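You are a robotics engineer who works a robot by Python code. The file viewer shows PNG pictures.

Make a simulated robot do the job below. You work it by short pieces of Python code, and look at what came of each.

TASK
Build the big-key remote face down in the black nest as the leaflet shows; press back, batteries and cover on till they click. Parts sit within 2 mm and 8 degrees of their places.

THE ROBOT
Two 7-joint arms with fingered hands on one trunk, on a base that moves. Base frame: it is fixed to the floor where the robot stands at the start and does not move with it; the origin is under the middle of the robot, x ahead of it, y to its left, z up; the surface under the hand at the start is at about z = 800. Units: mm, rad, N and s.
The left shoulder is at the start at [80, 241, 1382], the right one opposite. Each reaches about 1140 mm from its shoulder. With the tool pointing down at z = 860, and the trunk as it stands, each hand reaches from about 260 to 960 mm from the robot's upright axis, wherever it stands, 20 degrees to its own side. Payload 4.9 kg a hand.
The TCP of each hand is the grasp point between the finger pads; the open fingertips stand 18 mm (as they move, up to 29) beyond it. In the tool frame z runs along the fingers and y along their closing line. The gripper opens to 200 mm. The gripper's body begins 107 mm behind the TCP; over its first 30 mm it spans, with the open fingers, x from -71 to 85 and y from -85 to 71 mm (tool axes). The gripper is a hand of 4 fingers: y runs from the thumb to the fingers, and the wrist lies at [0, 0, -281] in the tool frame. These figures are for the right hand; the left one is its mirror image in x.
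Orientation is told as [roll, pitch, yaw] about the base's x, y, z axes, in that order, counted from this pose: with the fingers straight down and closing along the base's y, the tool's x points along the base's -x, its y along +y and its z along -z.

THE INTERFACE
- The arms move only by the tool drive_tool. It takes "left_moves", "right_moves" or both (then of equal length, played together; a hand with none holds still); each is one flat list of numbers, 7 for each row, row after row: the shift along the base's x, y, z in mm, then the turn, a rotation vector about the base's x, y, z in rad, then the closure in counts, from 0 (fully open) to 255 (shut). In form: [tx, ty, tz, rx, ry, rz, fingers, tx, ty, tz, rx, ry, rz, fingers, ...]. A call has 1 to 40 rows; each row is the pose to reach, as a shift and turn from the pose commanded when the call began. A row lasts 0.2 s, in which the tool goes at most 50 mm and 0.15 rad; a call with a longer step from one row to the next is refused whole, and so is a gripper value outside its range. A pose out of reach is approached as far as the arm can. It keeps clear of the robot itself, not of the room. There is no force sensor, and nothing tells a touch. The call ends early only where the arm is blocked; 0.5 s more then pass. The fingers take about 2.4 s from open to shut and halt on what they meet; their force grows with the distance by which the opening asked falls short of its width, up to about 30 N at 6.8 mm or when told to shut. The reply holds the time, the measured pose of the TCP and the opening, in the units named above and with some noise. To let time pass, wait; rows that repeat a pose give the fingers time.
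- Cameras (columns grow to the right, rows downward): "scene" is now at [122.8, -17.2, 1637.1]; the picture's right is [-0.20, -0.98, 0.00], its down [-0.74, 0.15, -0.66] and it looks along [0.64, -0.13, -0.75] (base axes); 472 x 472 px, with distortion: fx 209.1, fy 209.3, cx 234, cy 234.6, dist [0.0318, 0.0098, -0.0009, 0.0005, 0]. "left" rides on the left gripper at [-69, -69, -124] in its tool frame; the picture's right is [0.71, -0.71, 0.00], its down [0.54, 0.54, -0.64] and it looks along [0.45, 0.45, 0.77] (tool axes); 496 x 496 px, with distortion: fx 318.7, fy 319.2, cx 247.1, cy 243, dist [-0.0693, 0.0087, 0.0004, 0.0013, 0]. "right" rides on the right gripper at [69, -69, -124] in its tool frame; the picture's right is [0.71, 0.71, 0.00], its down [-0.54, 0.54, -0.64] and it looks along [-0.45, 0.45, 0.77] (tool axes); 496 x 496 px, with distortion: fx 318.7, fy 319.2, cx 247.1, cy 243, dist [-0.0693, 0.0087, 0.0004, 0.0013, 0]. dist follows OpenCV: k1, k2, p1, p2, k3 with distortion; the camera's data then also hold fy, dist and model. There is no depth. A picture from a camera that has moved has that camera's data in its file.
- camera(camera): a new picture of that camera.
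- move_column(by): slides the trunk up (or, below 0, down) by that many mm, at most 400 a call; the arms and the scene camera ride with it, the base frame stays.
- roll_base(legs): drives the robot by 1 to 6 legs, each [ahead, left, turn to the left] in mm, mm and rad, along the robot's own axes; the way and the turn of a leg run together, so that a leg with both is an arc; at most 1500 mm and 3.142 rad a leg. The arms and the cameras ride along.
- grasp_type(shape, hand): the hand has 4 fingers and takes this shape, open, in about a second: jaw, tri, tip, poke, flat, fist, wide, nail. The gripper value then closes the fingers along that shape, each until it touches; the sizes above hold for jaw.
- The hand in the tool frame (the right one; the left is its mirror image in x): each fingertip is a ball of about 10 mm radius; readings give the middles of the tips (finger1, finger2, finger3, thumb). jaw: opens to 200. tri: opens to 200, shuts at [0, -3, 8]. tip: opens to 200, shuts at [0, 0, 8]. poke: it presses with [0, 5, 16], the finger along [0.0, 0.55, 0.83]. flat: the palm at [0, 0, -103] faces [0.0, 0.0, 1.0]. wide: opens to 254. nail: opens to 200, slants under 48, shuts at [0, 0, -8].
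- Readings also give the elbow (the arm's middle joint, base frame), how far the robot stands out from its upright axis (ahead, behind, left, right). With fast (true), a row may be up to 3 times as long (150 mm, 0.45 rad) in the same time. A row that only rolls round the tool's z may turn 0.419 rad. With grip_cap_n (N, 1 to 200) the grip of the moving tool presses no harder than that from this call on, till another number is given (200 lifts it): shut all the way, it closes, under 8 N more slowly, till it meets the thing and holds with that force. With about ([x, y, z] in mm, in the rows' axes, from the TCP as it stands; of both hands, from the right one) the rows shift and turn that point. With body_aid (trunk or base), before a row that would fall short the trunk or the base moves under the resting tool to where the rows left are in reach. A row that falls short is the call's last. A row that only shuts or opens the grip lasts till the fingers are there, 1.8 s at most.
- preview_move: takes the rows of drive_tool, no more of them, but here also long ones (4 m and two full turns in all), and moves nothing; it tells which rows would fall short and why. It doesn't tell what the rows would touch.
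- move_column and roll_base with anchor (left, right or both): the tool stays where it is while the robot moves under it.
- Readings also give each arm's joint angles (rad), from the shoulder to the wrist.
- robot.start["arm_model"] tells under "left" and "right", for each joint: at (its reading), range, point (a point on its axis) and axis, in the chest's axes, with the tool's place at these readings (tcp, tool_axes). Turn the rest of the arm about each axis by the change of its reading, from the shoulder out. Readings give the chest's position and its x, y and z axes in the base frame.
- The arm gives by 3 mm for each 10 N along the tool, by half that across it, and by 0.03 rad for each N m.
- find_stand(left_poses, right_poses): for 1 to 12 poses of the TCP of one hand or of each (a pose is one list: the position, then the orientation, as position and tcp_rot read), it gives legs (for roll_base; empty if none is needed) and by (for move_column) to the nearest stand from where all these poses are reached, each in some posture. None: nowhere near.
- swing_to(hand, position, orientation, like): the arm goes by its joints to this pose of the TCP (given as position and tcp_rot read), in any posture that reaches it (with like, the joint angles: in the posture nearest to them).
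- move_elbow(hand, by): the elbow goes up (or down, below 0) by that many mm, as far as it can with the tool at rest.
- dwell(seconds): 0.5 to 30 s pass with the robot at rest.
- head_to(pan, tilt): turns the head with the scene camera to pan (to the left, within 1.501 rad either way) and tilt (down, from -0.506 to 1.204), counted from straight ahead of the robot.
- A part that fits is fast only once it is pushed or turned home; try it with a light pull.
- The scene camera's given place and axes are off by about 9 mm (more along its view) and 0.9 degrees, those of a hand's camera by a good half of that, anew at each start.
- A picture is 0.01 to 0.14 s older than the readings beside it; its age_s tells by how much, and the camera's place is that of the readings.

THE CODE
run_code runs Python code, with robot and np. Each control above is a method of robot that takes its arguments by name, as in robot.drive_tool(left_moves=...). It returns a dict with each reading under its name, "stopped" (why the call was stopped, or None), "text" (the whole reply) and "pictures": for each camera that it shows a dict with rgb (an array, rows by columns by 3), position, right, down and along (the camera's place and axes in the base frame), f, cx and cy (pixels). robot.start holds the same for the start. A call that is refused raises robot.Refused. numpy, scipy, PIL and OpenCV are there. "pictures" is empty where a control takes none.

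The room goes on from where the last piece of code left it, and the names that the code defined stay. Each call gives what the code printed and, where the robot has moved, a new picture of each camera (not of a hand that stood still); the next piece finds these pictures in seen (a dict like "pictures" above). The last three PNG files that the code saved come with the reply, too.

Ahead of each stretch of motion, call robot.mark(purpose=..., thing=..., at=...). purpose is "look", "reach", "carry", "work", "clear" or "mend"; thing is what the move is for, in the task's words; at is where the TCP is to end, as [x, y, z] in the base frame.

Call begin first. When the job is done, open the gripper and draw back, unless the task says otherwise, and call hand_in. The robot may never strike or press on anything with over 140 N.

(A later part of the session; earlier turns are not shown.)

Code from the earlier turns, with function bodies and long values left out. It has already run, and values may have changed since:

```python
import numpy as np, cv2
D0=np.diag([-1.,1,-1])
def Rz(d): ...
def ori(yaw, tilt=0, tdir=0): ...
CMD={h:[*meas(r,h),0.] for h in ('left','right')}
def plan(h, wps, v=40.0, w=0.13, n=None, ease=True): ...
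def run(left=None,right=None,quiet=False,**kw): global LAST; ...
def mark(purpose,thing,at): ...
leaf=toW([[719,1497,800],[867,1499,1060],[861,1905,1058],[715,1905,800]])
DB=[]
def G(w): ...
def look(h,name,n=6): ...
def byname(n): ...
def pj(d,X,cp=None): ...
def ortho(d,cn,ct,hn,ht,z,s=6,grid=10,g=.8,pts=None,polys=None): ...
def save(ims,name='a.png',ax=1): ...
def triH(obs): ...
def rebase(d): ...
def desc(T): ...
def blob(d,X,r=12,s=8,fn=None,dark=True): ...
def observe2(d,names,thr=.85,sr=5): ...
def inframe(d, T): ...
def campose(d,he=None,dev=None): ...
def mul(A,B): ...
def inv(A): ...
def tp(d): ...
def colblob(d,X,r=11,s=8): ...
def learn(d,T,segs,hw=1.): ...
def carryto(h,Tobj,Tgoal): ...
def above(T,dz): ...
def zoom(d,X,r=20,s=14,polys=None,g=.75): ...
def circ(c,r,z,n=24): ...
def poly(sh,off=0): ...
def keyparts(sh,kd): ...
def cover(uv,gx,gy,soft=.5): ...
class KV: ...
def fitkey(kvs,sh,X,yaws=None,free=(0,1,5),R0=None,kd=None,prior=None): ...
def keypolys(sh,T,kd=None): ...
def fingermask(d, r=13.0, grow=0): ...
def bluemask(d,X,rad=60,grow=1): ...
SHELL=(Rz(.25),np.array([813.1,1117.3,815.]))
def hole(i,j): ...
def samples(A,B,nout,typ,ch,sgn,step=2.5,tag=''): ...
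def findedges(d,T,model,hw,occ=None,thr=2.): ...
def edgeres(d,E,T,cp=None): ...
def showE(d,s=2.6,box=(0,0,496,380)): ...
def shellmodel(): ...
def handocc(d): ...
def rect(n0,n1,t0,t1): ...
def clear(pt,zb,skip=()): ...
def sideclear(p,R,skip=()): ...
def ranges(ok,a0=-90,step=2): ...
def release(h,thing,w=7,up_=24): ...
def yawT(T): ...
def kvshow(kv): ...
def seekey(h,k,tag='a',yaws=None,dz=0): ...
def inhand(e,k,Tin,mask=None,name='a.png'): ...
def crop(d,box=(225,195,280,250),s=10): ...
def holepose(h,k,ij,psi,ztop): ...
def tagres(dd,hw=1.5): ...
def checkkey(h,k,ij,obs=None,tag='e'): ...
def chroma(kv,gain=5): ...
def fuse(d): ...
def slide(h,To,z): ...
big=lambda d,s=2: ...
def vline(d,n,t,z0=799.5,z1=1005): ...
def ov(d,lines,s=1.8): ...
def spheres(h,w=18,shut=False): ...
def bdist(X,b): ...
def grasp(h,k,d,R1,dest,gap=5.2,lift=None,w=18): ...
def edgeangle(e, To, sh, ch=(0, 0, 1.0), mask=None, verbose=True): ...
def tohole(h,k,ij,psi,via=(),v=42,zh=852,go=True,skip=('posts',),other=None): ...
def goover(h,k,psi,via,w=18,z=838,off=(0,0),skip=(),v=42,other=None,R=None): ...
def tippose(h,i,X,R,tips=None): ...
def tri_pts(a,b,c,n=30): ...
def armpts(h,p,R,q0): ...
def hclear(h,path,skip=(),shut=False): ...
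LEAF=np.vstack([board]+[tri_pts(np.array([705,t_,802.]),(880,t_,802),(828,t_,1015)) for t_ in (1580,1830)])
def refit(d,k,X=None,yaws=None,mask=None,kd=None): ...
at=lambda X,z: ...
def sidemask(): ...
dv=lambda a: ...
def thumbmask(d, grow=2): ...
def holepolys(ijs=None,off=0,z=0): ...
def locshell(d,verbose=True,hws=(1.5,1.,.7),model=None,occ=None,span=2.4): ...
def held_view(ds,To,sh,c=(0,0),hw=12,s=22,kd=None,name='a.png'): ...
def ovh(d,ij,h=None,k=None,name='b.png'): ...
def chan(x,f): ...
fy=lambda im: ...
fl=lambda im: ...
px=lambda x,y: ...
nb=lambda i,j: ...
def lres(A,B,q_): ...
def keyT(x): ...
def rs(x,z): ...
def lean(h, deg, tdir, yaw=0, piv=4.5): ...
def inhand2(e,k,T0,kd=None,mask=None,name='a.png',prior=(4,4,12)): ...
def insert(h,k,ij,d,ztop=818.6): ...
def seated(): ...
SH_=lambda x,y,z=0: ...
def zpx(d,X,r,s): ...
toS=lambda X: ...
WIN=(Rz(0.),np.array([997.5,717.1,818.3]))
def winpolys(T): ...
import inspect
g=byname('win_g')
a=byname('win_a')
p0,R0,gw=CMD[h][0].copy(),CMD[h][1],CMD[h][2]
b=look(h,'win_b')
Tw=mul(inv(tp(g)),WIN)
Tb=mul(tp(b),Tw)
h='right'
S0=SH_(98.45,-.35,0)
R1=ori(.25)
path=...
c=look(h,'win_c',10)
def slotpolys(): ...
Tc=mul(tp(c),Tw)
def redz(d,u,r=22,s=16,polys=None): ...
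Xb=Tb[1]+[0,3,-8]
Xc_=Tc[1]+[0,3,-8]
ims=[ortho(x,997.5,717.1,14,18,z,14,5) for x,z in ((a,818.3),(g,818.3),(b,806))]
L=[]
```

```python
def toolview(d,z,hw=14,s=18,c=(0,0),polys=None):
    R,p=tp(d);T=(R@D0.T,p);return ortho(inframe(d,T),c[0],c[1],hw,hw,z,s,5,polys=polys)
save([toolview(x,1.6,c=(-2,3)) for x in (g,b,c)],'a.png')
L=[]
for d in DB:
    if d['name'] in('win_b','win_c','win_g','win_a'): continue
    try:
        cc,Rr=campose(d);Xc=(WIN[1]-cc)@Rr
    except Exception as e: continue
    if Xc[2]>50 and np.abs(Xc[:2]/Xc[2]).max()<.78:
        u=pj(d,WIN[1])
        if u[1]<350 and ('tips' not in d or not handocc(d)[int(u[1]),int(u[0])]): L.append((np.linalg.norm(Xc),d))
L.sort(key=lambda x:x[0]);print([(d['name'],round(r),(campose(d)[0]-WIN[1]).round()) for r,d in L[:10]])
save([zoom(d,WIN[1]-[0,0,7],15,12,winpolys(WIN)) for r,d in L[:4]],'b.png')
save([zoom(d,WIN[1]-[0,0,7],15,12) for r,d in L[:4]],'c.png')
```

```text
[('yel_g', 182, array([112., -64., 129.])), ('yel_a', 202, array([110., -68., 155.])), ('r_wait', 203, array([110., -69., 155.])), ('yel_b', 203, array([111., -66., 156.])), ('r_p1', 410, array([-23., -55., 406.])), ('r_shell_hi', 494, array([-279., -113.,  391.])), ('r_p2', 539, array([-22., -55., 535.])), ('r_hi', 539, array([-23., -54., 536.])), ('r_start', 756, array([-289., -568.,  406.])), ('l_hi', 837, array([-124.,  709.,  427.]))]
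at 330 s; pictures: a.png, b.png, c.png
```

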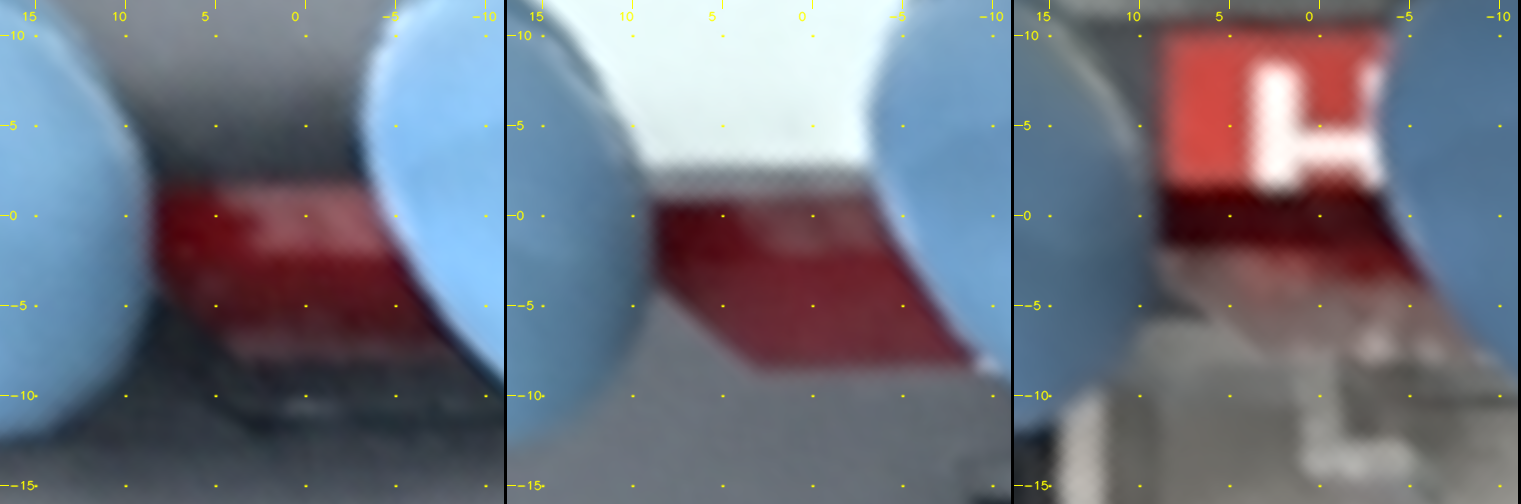

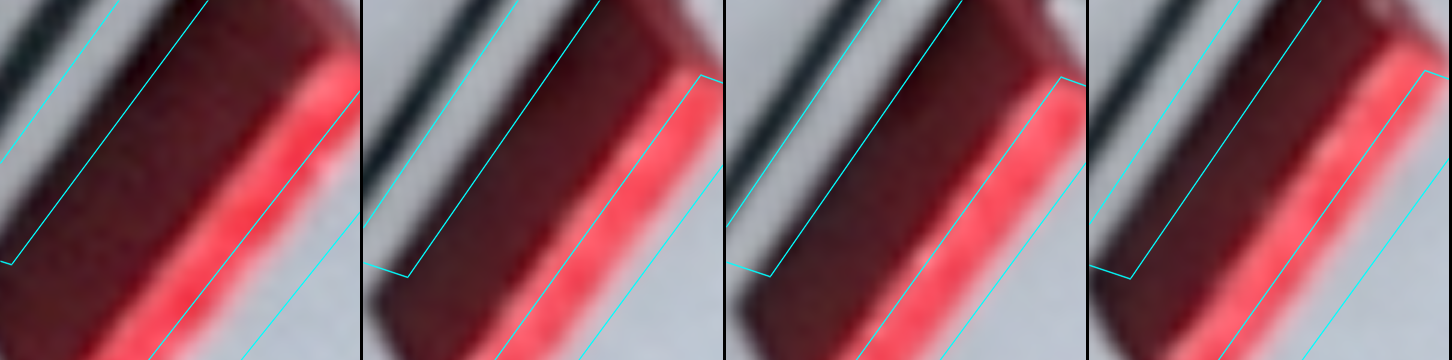

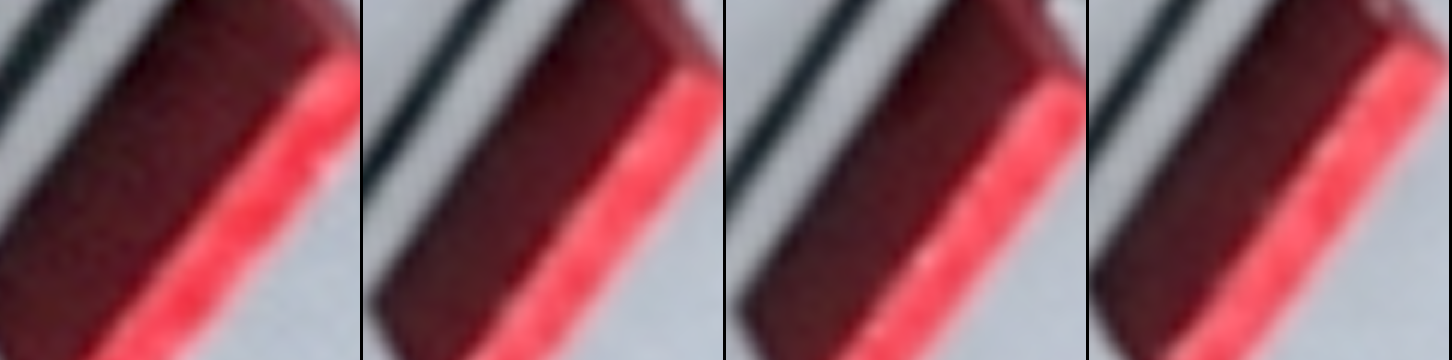

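```python
def toolimg(d,z,xs,ys):
    R,p=tp(d);T=(R@D0.T,p);X=np.stack(np.broadcast_arrays(xs,ys,z),-1)@T[0].T+T[1]
    uv=pj(d,X).astype(np.float32);return cv2.remap(np.asarray(d['rgb'],np.float32),uv[...,0],uv[...,1],cv2.INTER_CUBIC)
red=lambda im:(im[...,0]-(im[...,1]+im[...,2])/2)/(im.sum(-1)/3+3)
xs=np.arange(-5,3.01,.4)
for d in (b,c):
    im=toolimg(d,-15,xs[:,None],np.linspace(2,10,17)[None,:])
    print(d['name']);print(np.c_[xs,red(im[:,:6]).mean(1),red(im[:,6:12]).mean(1),red(im[:,12:]).mean(1),im[...,1].mean(1)].T.round(2))
# end edge: plane x=-1.5, scan y for z in -13..-6
ys=np.arange(9,16.01,.4)
for d in (b,c):
    im=toolimg(d,np.linspace(-13.5,-7,12)[None,:],-1.5,ys[:,None])
    print(d['name']);print(np.c_[ys,red(im[:,:4]).mean(1),red(im[:,4:8]).mean(1),red(im[:,8:]).mean(1)].T.round(2))
```

```text
win_b
[[-5.   -4.6  -4.2  -3.8  -3.4  -3.   -2.6  -2.2  -1.8  -1.4  -1.   -0.6  -0.2   0.2   0.6   1.    1.4   1.8   2.2   2.6   3.  ]
 [-0.12 -0.12 -0.12 -0.12 -0.12 -0.13 -0.13 -0.12 -0.09 -0.05  0.02  0.13  0.3   0.52  0.71  0.81  0.86  0.87  0.89  0.91  0.95]
 [-0.12 -0.12 -0.12 -0.12 -0.12 -0.12 -0.12 -0.11 -0.09 -0.04  0.03  0.16  0.35  0.57  0.73  0.82  0.87  0.88  0.89  0.92  0.94]
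 [-0.12 -0.12 -0.12 -0.12 -0.12 -0.12 -0.11 -0.1  -0.08 -0.03  0.05  0.18  0.39  0.6   0.73  0.81  0.86  0.9   0.92  0.95  0.99]
 [34.67 34.64 34.61 34.52 34.42 34.51 34.58 34.69 34.81 34.44 32.33 27.51 21.07 15.99 13.56 12.54 12.14 12.02 11.91 11.52 10.97]]
win_c
[[-5.   -4.6  -4.2  -3.8  -3.4  -3.   -2.6  -2.2  -1.8  -1.4  -1.   -0.6  -0.2   0.2   0.6   1.    1.4   1.8   2.2   2.6   3.  ]
 [ 0.04  0.04  0.04  0.04  0.05  0.05  0.06  0.05  0.05  0.04  0.04  0.05  0.06  0.08  0.09  0.12  0.15  0.18  0.2   0.23  0.24]
 [ 0.03  0.04  0.05  0.05  0.05  0.04  0.04  0.04  0.04  0.05  0.05  0.07  0.08  0.1   0.11  0.13  0.14  0.15  0.18  0.21  0.25]
 [ 0.02  0.03  0.02  0.03  0.03  0.03  0.03  0.02  0.02  0.02  0.02  0.03  0.05  0.07  0.1   0.13  0.15  0.17  0.19  0.2   0.22]
 [69.61 61.22 57.5  56.33 54.88 53.22 52.23 52.31 52.8  53.05 52.72 53.2  57.08 63.64 67.67 66.67 62.65 58.37 54.99 52.43 50.5 ]]
win_b
[[ 9.    9.4   9.8  10.2  10.6  11.   11.4  11.8  12.2  12.6  13.   13.4  13.8  14.2  14.6  15.   15.4  15.8 ]
 [ 0.33  0.31  0.32  0.29  0.26  0.19  0.13  0.05  0.01 -0.05 -0.08 -0.11 -0.12 -0.12 -0.12 -0.12 -0.12 -0.12]
 [ 0.76  0.74  0.69  0.6   0.49  0.33  0.2   0.08  0.02 -0.05 -0.08 -0.11 -0.11 -0.12 -0.12 -0.12 -0.13 -0.14]
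 [ 0.82  0.78  0.71  0.64  0.5   0.35  0.19  0.08  0.01 -0.04 -0.08 -0.1  -0.11 -0.13 -0.16 -0.22 -0.27 -0.32]]
win_c
[[ 9.    9.4   9.8  10.2  10.6  11.   11.4  11.8  12.2  12.6  13.   13.4  13.8  14.2  14.6  15.   15.4  15.8 ]
 [ 0.04  0.04  0.03  0.03  0.03  0.02  0.02  0.01  0.01  0.01  0.01  0.01  0.01  0.01  0.01  0.   -0.   -0.  ]
 [ 0.11  0.11  0.1   0.08  0.07  0.05  0.04  0.03  0.02  0.02  0.02  0.02  0.01  0.01  0.01  0.   -0.   -0.01]
 [ 0.17  0.16  0.13  0.1   0.08  0.06  0.04  0.03  0.02  0.01  0.   -0.   -0.01 -0.02 -0.04 -0.08 -0.12 -0.18]]
at 330 s; pictures: none, as the robot has not moved
```

```python
WD=np.array([1.85,11,13.1]);Tw=(D0.T.copy(),np.array([-1.1,.6,.3]))
print(mul(tp(c),Tw))
rebase(c)
Tg=(SHELL[0],SH_(98.45,-.35,6+2.3+13.1))
p,R=carryto(h,mul(tp(c),Tw),Tg);print(p,p-CMD[h][0])
p0=CMD[h][0].copy()
mark('carry','IR window',p-[0,0,8])
run(right=[(p0*.5+p*.5,R,gw),(p,R,gw),(p,R,gw)],grip_cap_n=3)
d=look(h,'win_d',12);locshell(d);print(d['tips'],d['w'],desc(tp(d)))
Td=mul(tp(d),Tw);print(desc(mul(inv(SHELL),Td)))
save([zoom(d,Td[1]-[0,-4,13],25,14,winpolys(Td)+slotpolys()),zoom(d,Td[1]-[0,-4,13],25,14)],'a.png')
save([ortho(inframe(x,SHELL),98,5,12,14,6,22,5) for x in (c,d)],'b.png')
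```

```text
(array([[ 1.  , -0.01,  0.  ],
       [ 0.01,  1.  , -0.01],
       [-0.  ,  0.01,  1.  ]]), array([ 911.22, 1117.49,  843.73]))
rebase right [ 910.12 1116.88  844.03] shift [-0.93 -0.5   1.03] [0.31 0.17 0.22]
[ 910.45 1116.77  836.7 ] [ 0.33 -0.11 -7.33]
right pos [ 911.14 1116.38  837.5 ] err [ 0.69 -0.39  0.8 ] rerr [-0.23  0.06 -0.34] yaw -0.1 w 14.1 q [ 0.22  1.1  -1.67  1.6   1.09 -1.5  -0.14] elb [ 810.  715. 1171.]
t 330.3 stopped None {"right joints allow a turn about the tool's z of": [3.665, -2.967]}
win_d edges 78 good 78 med px 0.06 corr [-0.51 -0.41 -0.23 -0.02  0.01  0.03]
[[ 130.5   -0.1   -1.6]
 [  -0.2   18.    -7. ]
 [-130.5    0.3   -2.5]
 [   0.5  -16.9   -7.9]] 14.1 pos [ 910.63 1115.88  836.56] roll -179.73 pitch -0.09 yaw 179.95
pos [98.63 -1.25 21.25] roll -0.27 pitch 0.09 yaw -0.30
at 330 s; pictures: scene, right, a.png, b.png
```

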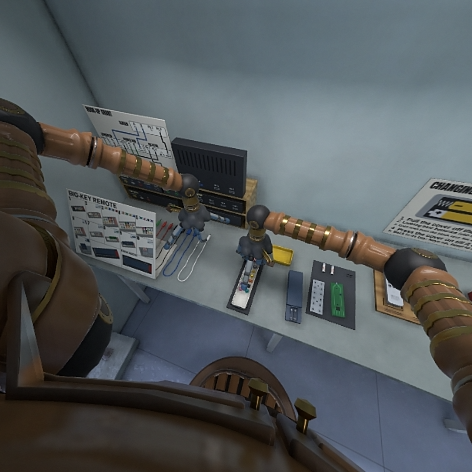

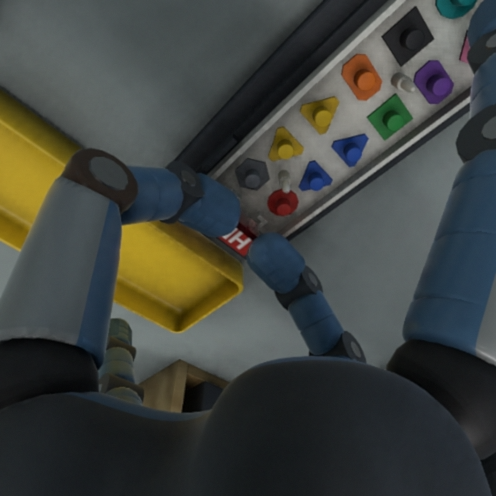

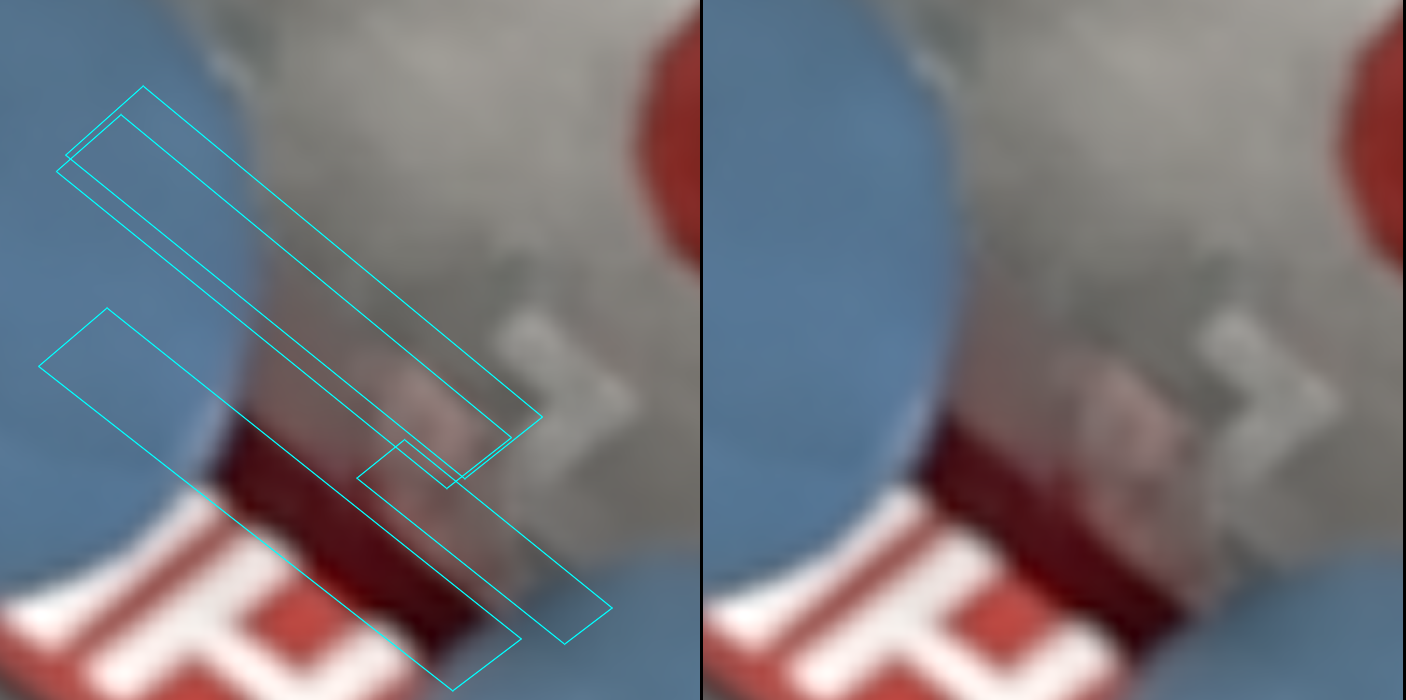

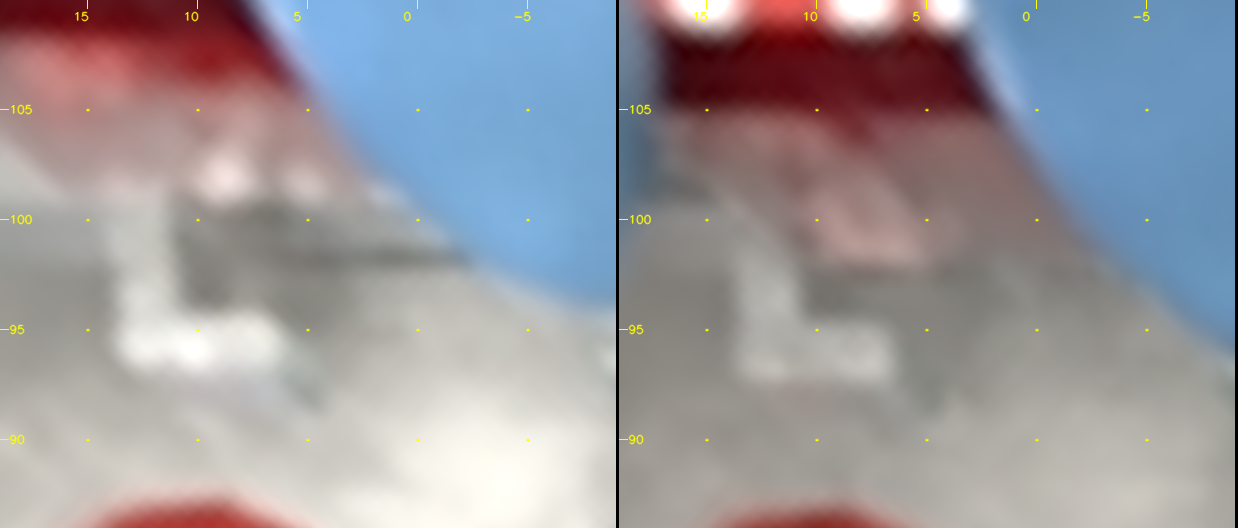

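```python
p0,R0=CMD[h][0].copy(),CMD[h][1];p=p0+[-.4,.95,-.9];R=Rz(.2)@R0
run(right=[(p,R,gw),(p,R,gw)],grip_cap_n=3)
d=look(h,'win_e',12);locshell(d);print(d['tips'],d['w'],desc(tp(d)))
Td=mul(tp(d),Tw);print(desc(mul(inv(SHELL),Td)))
save([ortho(inframe(x,SHELL),98,5,12,14,6,22,5) for x in (byname('win_d'),d)],'b.png')
```

```text
right pos [ 910.91 1116.97  836.5 ] err [ 0.86 -0.75  0.7 ] rerr [-0.23  0.06 -0.54] yaw -0.1 w 14.1 q [ 0.22  1.1  -1.67  1.6   1.09 -1.5  -0.14] elb [ 813.  715. 1170.]
t 330.8 stopped None {"right joints allow a turn about the tool's z of": [3.665, -2.967]}
win_e edges 81 good 81 med px 0.06 corr [-1.22 -0.    0.95  0.    0.03  0.03]
[[ 130.5   -0.1   -1.6]
 [  -1.2   17.3   -8.1]
 [-130.5    0.3   -2.5]
 [  -0.1  -17.1   -7.2]] 14.1 pos [ 910.13 1117.6   836.02] roll -179.72 pitch -0.05 yaw 179.99
pos [98.13  0.47 20.72] roll -0.28 pitch 0.05 yaw -0.26
at 331 s; pictures: scene, b.png
```

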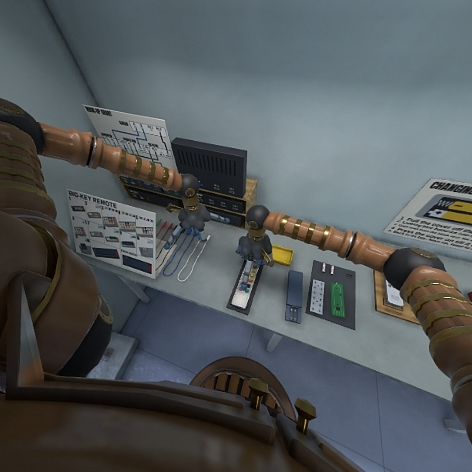

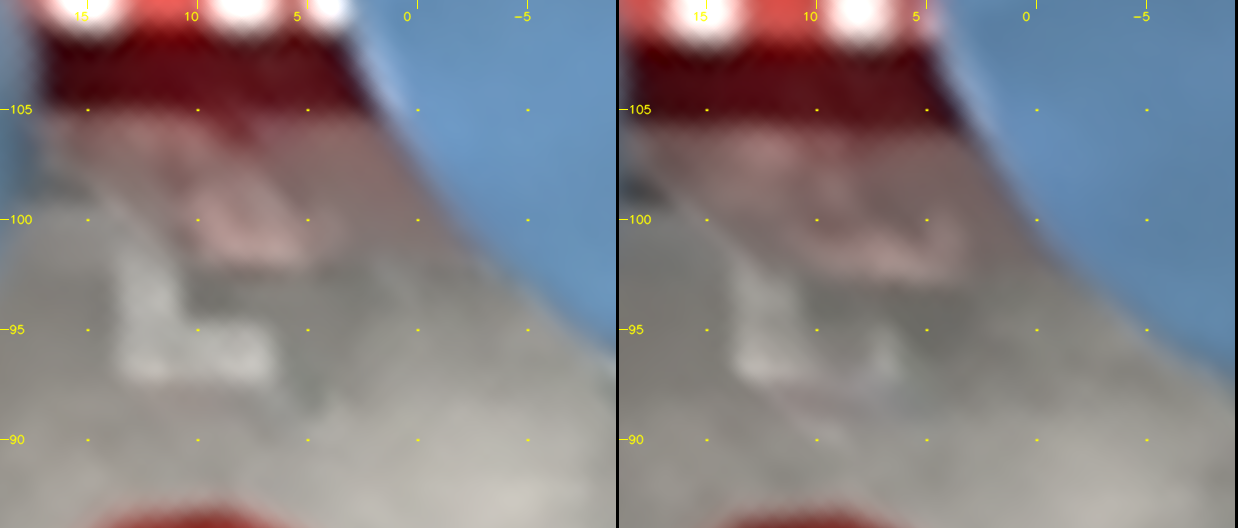

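```python
p0,R0=CMD[h][0].copy(),CMD[h][1]
run(right=[(p0+[0,-.35,-1.0],R0,gw),(p0+[0,-.35,-2.2],R0,gw),(p0+[0,-.3,-3.5],R0,gw),(p0+[0,-.3,-3.5],R0,gw)],grip_cap_n=3)
d=look(h,'win_f',12);locshell(d);print(d['tips'],d['w'],desc(tp(d)))
Td=mul(tp(d),Tw);print(desc(mul(inv(SHELL),Td)))
save([ortho(inframe(x,SHELL),98,5,12,14,6,22,5) for x in (byname('win_e'),d)],'b.png')
save([toolview(x,1.6,c=(-2,3)) for x in (byname('win_e'),d)],'a.png')
```

```text
right pos [ 910.28 1117.88  834.2 ] err [0.23 0.46 1.9 ] rerr [-0.23  0.06 -0.54] yaw -0.1 w 14.1 q [ 0.22  1.09 -1.67  1.6   1.08 -1.49 -0.14] elb [ 812.  716. 1165.]
t 331.7 stopped None {"right joints allow a turn about the tool's z of": [3.665, -2.967]}
win_f edges 79 good 79 med px 0.08 corr [-0.59 -0.62 -0.43 -0.03  0.03  0.01]
[[ 130.5   -0.1   -1.6]
 [  -1.2   17.3   -8.1]
 [-130.5    0.3   -2.5]
 [   0.1  -17.2   -8.1]] 14.1 pos [ 909.83 1117.24  832.67] roll -179.73 pitch -0.00 yaw 179.95
pos [97.83  0.11 17.37] roll -0.27 pitch 0.00 yaw -0.30
at 332 s; pictures: scene, right, b.png, a.png
```

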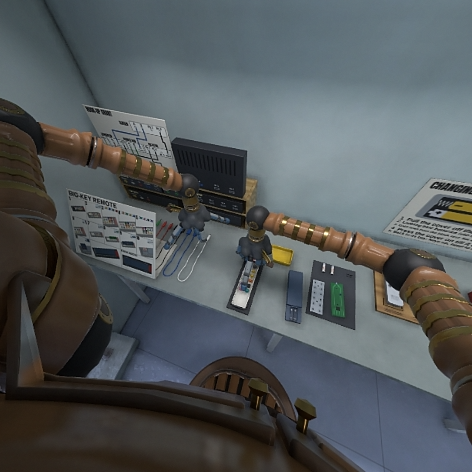

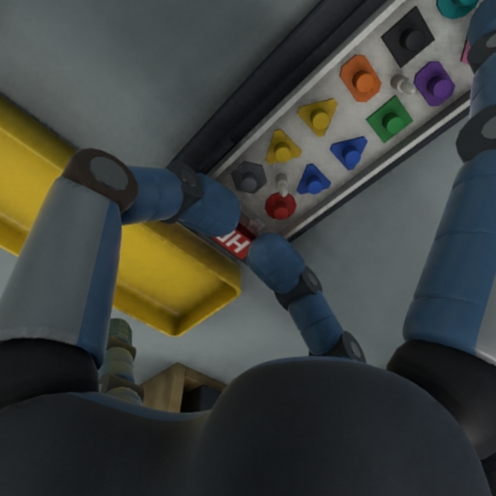

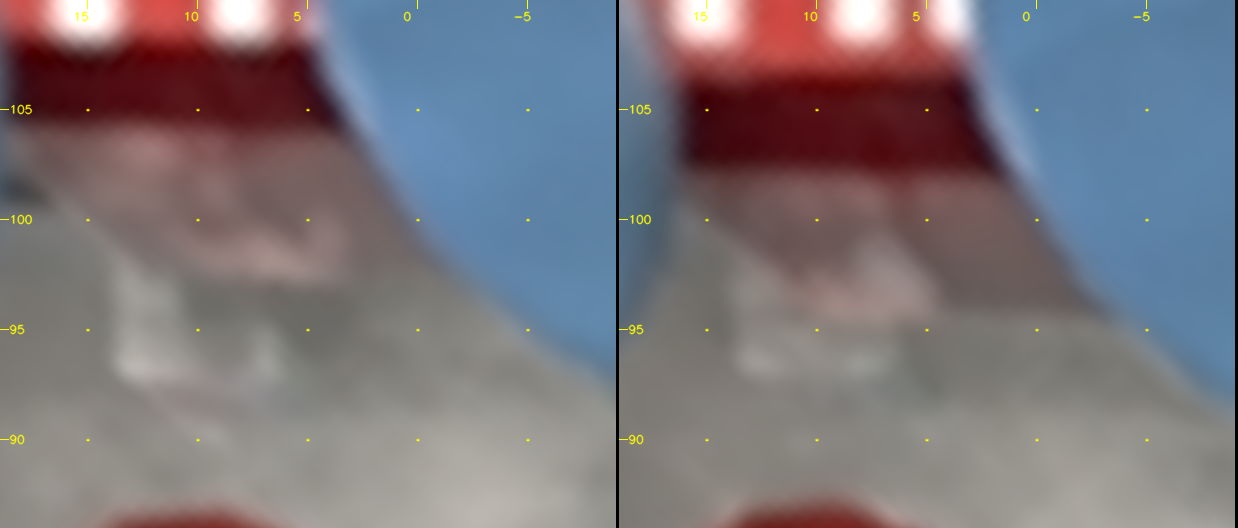

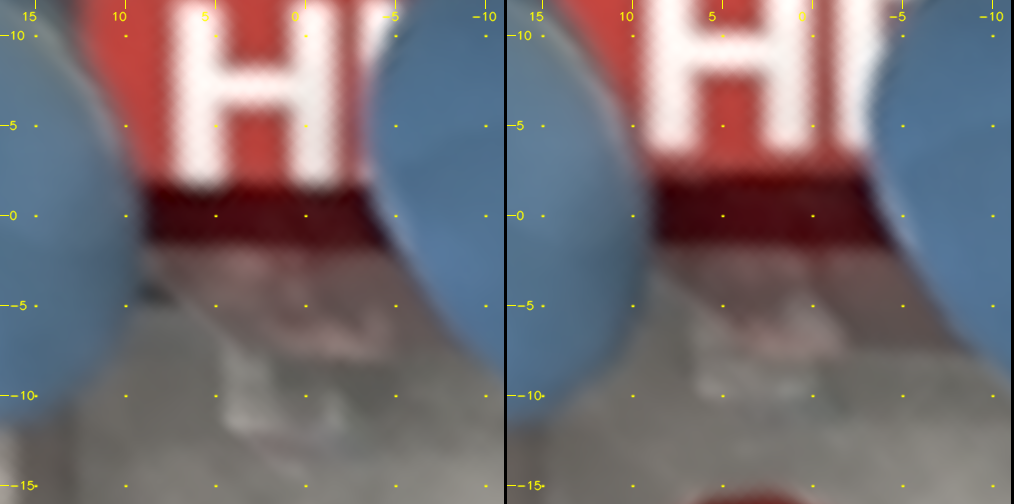

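```python
p0,R0=CMD[h][0].copy(),CMD[h][1]
run(right=[(p0+[.1,-.1,-1.1],R0,gw),(p0+[.2,-.15,-2.3],R0,gw),(p0+[.2,-.15,-3.4],R0,gw),(p0+[.2,-.15,-3.4],R0,gw)],grip_cap_n=3)
d=look(h,'win_h',12);locshell(d);print(d['tips'],d['w'],desc(tp(d)))
Td=mul(tp(d),Tw);print(desc(mul(inv(SHELL),Td)))
save([ortho(inframe(x,SHELL),98,5,12,14,6,22,5) for x in (byname('win_f'),d)],'b.png')
save([toolview(x,1.6,c=(-2,3)) for x in (byname('win_f'),d)],'a.png')
```

```text
right pos [ 910.56 1117.07  829.6 ] err [ 0.31 -0.2   0.7 ] rerr [-0.23  0.06 -0.54] yaw -0.1 w 13.9 q [ 0.22  1.09 -1.68  1.59  1.08 -1.49 -0.14] elb [ 809.  716. 1169.]
t 332.6 stopped None {"right joints allow a turn about the tool's z of": [3.665, -2.967]}
win_h edges 77 good 77 med px 0.07 corr [-1.19  0.51  0.59 -0.   -0.04  0.22]
[[ 130.5   -0.1   -1.6]
 [  -1.3   16.4   -9.2]
 [-130.5    0.3   -2.5]
 [   0.6  -14.4   -8.9]] 13.9 pos [ 909.54 1117.71  829.41] roll -179.70 pitch 0.09 yaw -179.86
pos [97.54  0.59 14.11] roll -0.30 pitch -0.09 yaw -0.11
at 333 s; pictures: scene, right, b.png, a.png
```

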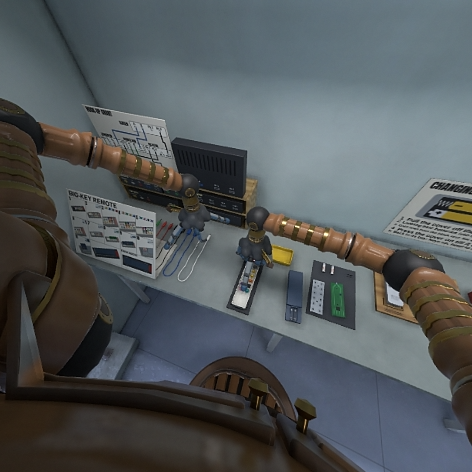

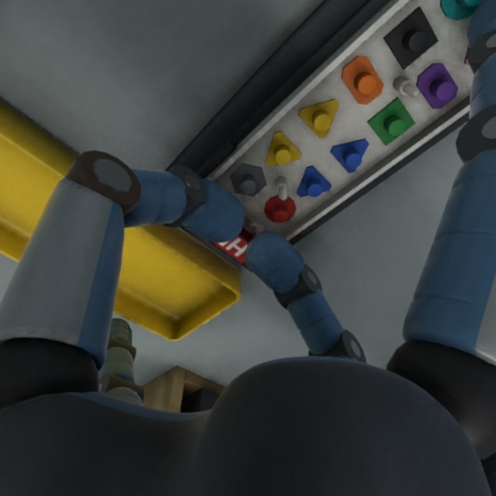

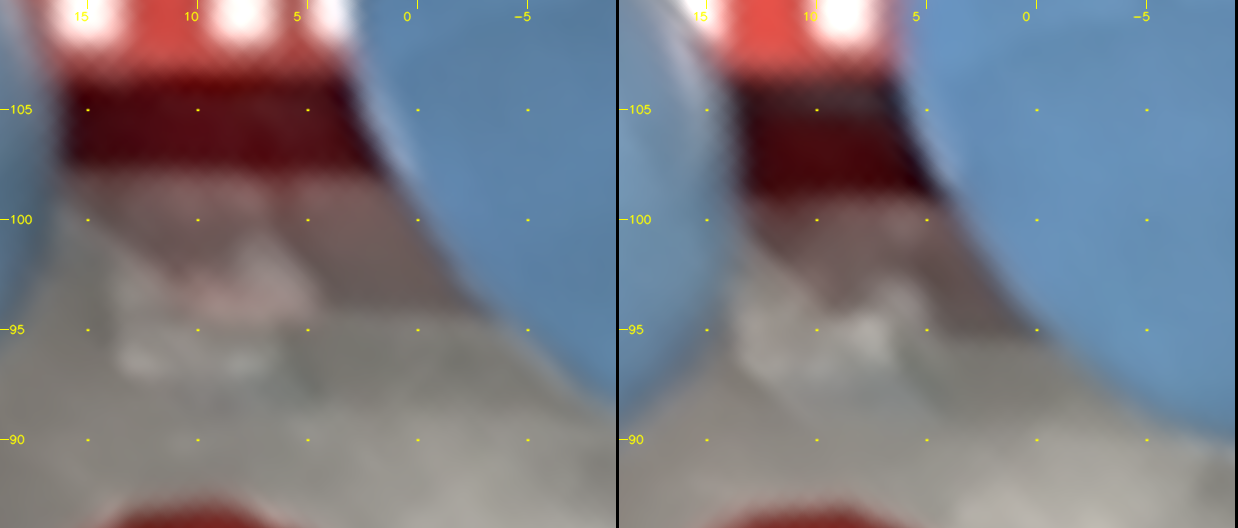

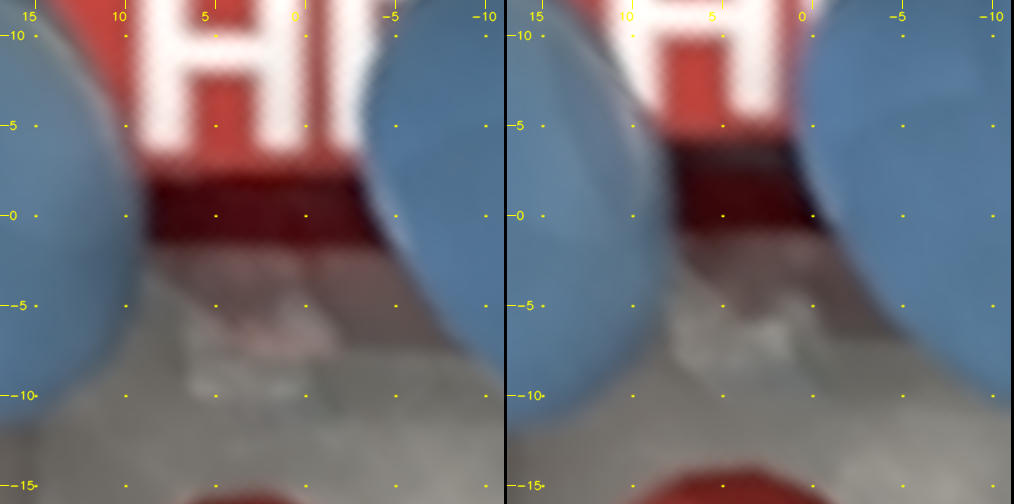

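```python
p0,R0=CMD[h][0].copy(),CMD[h][1];mark('clear','IR window',p0+[0,0,30])
run(right=[(p0+[0,0,.3],R0,G(22)),(p0+[0,0,.5],R0,G(24)),(p0+[0,0,3],R0,G(26)),(p0+[0,0,14],R0,G(32)),(p0+[0,0,30],R0,G(40))],grip_cap_n=10)
d=look(h,'win_i',12);locshell(d);print(d['tips'],d['w'],desc(tp(d)))
Ts=(SHELL[0],SH_(98.6,-.35,13.1))
save([zoom(d,Ts[1]-[0,0,7],32,11,winpolys(Ts)),zoom(d,Ts[1]-[0,0,7],32,11)],'a.png')
save([ortho(inframe(d,SHELL),98,2,14,20,z,17,5) for z in (0,13.1)],'b.png')
```

```text
right pos [ 910.93 1118.04  860.  ] err [0.68 0.76 1.1 ] rerr [-0.23 -0.   -0.54] yaw -0.1 w 39.8 q [ 0.22  1.12 -1.66  1.64  1.11 -1.52 -0.12] elb [ 817.  712. 1181.]
t 334.8 stopped None {"right joints allow a turn about the tool's z of": [3.665, -2.967]}
win_i edges 106 good 97 med px 0.08 corr [-1.3  -0.16 -0.02  0.01 -0.02  0.22]
[[ 144.6    0.   -12.7]
 [   0.1   28.9   -8.7]
 [-146.     0.6  -13.3]
 [  -0.4  -30.5   -8.2]] 39.8 pos [ 909.61 1118.3   858.69] roll -179.74 pitch 0.06 yaw -179.87
at 335 s; pictures: scene, right, a.png, b.png
```

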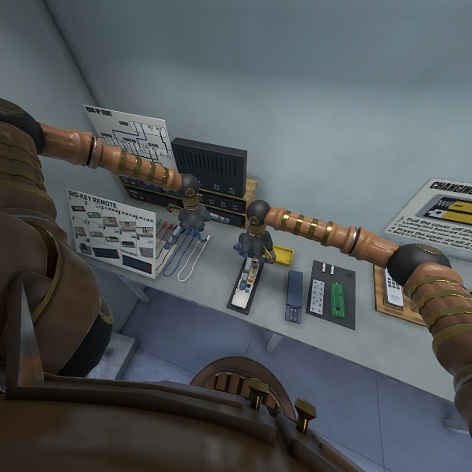

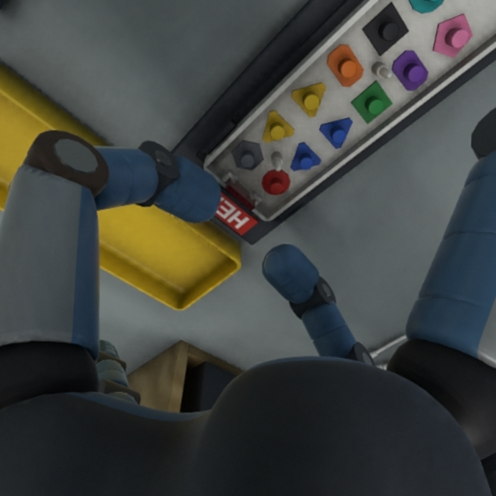

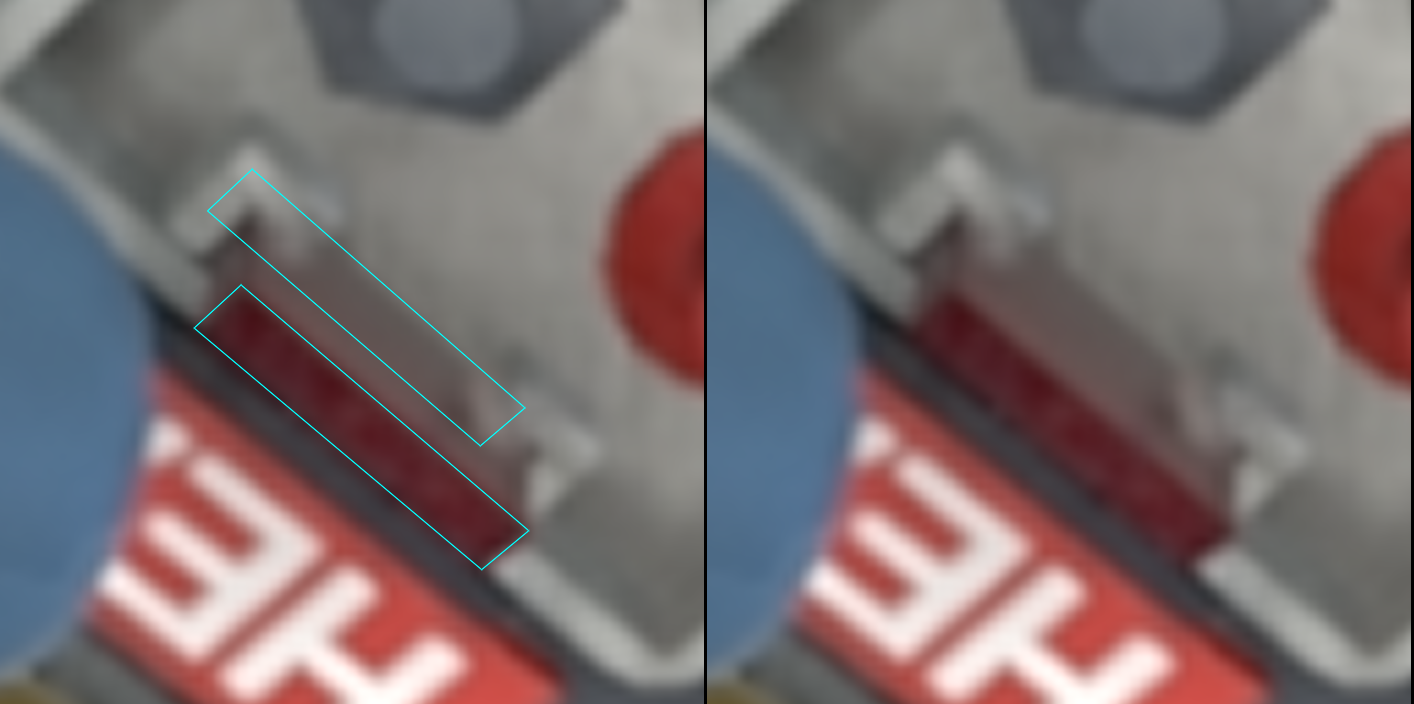

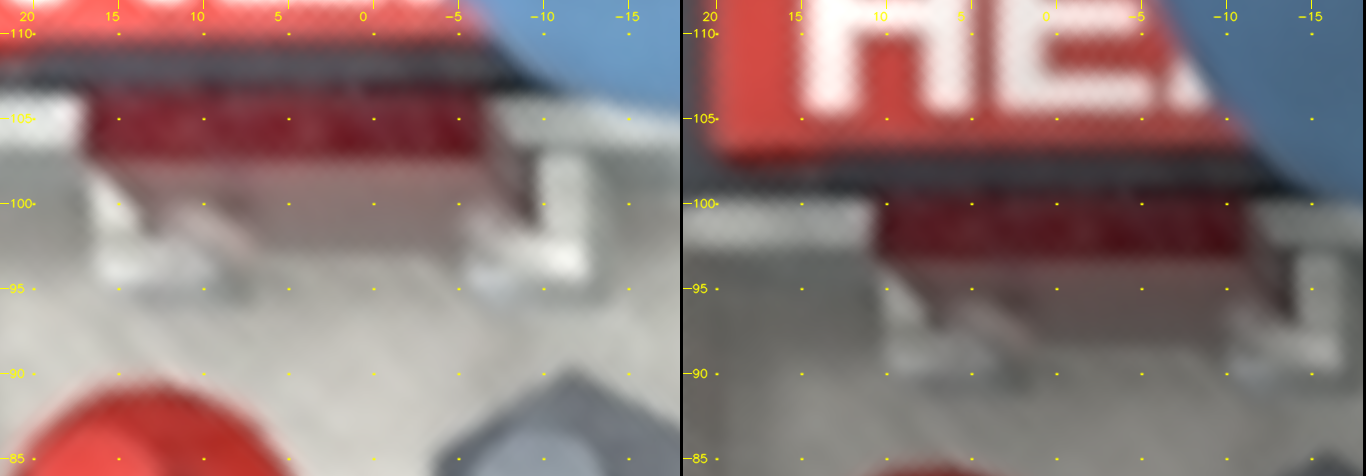

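```python
def views(X,lim=.8,n=12):
    L=[]
    for d in DB:
        try:
            cc,Rr=campose(d);Xc=(np.array(X,float)-cc)@Rr
        except Exception as e: continue
        if Xc[2]>50 and np.abs(Xc[:2]/Xc[2]).max()<lim:
            u=pj(d,X)
            if 0<=u[0]<495 and 0<=u[1]<350 and ('tips' not in d or not handocc(d)[int(u[1]),int(u[0])]): L.append((np.linalg.norm(Xc),d))
    L.sort(key=lambda x:x[0]);print([(d['name'],round(r),(campose(d)[0]-X).round().tolist()) for r,d in L[:n]]);return [d for r,d in L]
vm=views([857,831,803]);vb=views([866,756,805]);vk=views([830,920,815]);vc=views([770,150,803]);vl=views([800,1700,830])
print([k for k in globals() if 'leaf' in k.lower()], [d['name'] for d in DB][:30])
import os;print([f for f in os.listdir('.') if f.endswith('png')])
```

```text
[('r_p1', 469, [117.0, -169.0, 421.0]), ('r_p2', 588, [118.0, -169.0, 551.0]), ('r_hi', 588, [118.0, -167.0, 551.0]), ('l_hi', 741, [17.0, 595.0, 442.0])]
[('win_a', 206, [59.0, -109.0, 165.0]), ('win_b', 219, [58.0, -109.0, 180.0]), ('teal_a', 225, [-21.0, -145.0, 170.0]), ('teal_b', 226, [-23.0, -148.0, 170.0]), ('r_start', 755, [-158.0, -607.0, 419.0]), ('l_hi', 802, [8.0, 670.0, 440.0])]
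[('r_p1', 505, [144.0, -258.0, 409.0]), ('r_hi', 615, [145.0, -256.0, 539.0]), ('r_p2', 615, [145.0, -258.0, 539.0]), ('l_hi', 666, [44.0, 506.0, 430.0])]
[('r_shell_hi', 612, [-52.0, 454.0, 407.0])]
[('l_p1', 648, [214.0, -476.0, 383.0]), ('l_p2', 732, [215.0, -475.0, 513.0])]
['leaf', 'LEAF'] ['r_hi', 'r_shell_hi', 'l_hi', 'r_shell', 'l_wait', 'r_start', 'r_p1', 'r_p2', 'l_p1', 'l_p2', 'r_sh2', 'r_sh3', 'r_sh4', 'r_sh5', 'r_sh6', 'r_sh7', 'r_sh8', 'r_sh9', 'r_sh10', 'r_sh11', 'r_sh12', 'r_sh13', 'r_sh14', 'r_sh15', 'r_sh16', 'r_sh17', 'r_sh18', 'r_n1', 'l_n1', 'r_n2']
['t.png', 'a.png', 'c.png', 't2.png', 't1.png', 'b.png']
at 335 s; pictures: none, as the robot has not moved
```

```python
print(type(leaf),type(LEAF))
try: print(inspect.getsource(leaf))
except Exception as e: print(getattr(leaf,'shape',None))
save([ortho(byname(n_),860,830,170,150,803,2.6,20) for n_ in ('r_p1','r_hi')],'a.png')
save([ortho(byname(n_),870,780,100,95,804,4,10) for n_ in ('teal_a','win_b')],'b.png')
```

```text
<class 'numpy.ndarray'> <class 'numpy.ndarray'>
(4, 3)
at 335 s; pictures: a.png, b.png
```

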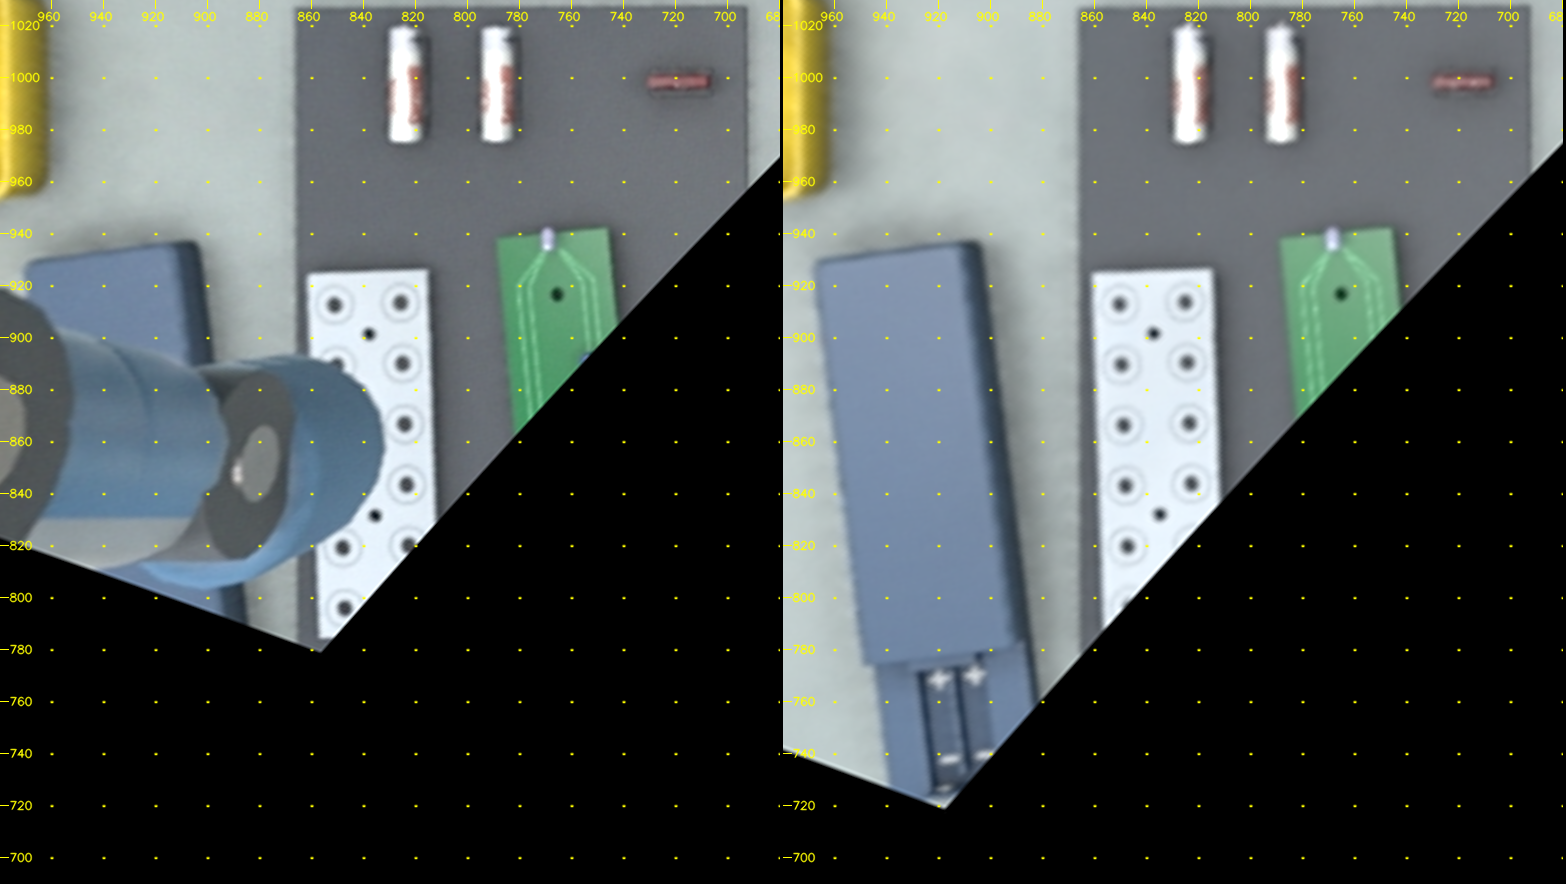

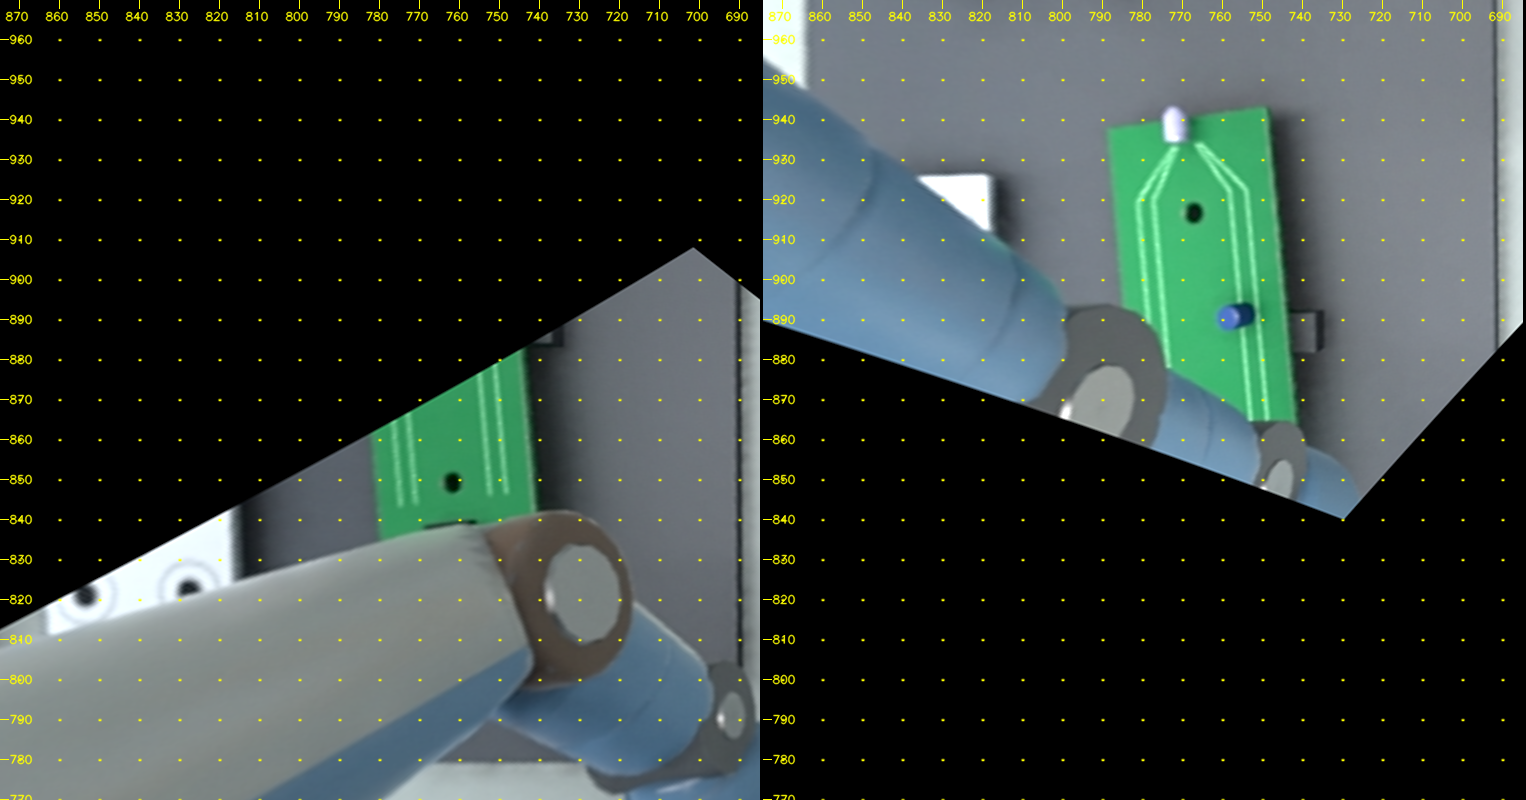

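```python
def darkspot(d,X,r=4):
    u=pj(d,X);im=np.asarray(d['rgb'],float).mean(2)
    for it in range(3):
        x0,y0=int(round(u[0])),int(round(u[1]));P=im[y0-r:y0+r+1,x0-r:x0+r+1];w=np.maximum(np.percentile(P,60)-P-(np.percentile(P,60)-P.min())*.35,0)
        yy,xx=np.mgrid[-r:r+1,-r:r+1];u=np.array([x0+(w*xx).sum()/w.sum(),y0+(w*yy).sum()/w.sum()])
    return u
rp1,rhi,lhi,wb,ta,wa=[byname(n_) for n_ in ('r_p1','r_hi','l_hi','win_b','teal_a','win_a')]
# mat corner head/right
print('corner',triH([(rp1,pj(rp1,[926,815.3,803])),(rhi,pj(rhi,[926.3,814.3,803])),(wb,pj(wb,[926.3,818.3,804]))]))
print('pill4R',triH([(rp1,darkspot(rp1,[820,823,803],2)),(ta,darkspot(ta,[822.5,827.7,804]))]))
print('pill4L',triH([(rp1,darkspot(rp1,[819.3,848,803],2)),(rhi,darkspot(rhi,[819.6,847.3,803],2)),(ta,darkspot(ta,[820.7,853.5,804]))]))
print('board hole',triH([(rp1,darkspot(rp1,[916.5,765.7,803],2)),(rhi,darkspot(rhi,[916.7,765,803],2)),(wb,darkspot(wb,[916.7,767.2,804]))]))
save([ortho(lhi,860,830,150,150,809,2.6,20),ortho(rhi,860,830,150,150,809,2.6,20)],'a.png')
save([zoom(lhi,[860,830,809],60,8)],'b.png')
save([zoom(byname('l_p1'),[800,1700,830],110,5)],'c.png')
```

```text
corner (array([926.64, 812.62, 809.9 ]), array([0.21, 0.33, 0.41]))
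Traceback (most recent call last):
  File "code210", line 11, in <module>
    print('pill4R',triH([(rp1,darkspot(rp1,[820,823,803],2)),(ta,darkspot(ta,[822.5,827.7,804]))]))
                              ~~~~~~~~^^^^^^^^^^^^^^^^^^^^^
  File "code210", line 5, in darkspot
    x0,y0=int(round(u[0])),int(round(u[1]));P=im[y0-r:y0+r+1,x0-r:x0+r+1];w=np.maximum(np.percentile(P,60)-P-(np.percentile(P,60)-P.min())*.35,0)
                                                                                       ~~~~~~~~~~~~~^^^^^^
IndexError: index -1 is out of bounds for axis 0 with size 0
at 335 s; pictures: none, as the robot has not moved
```

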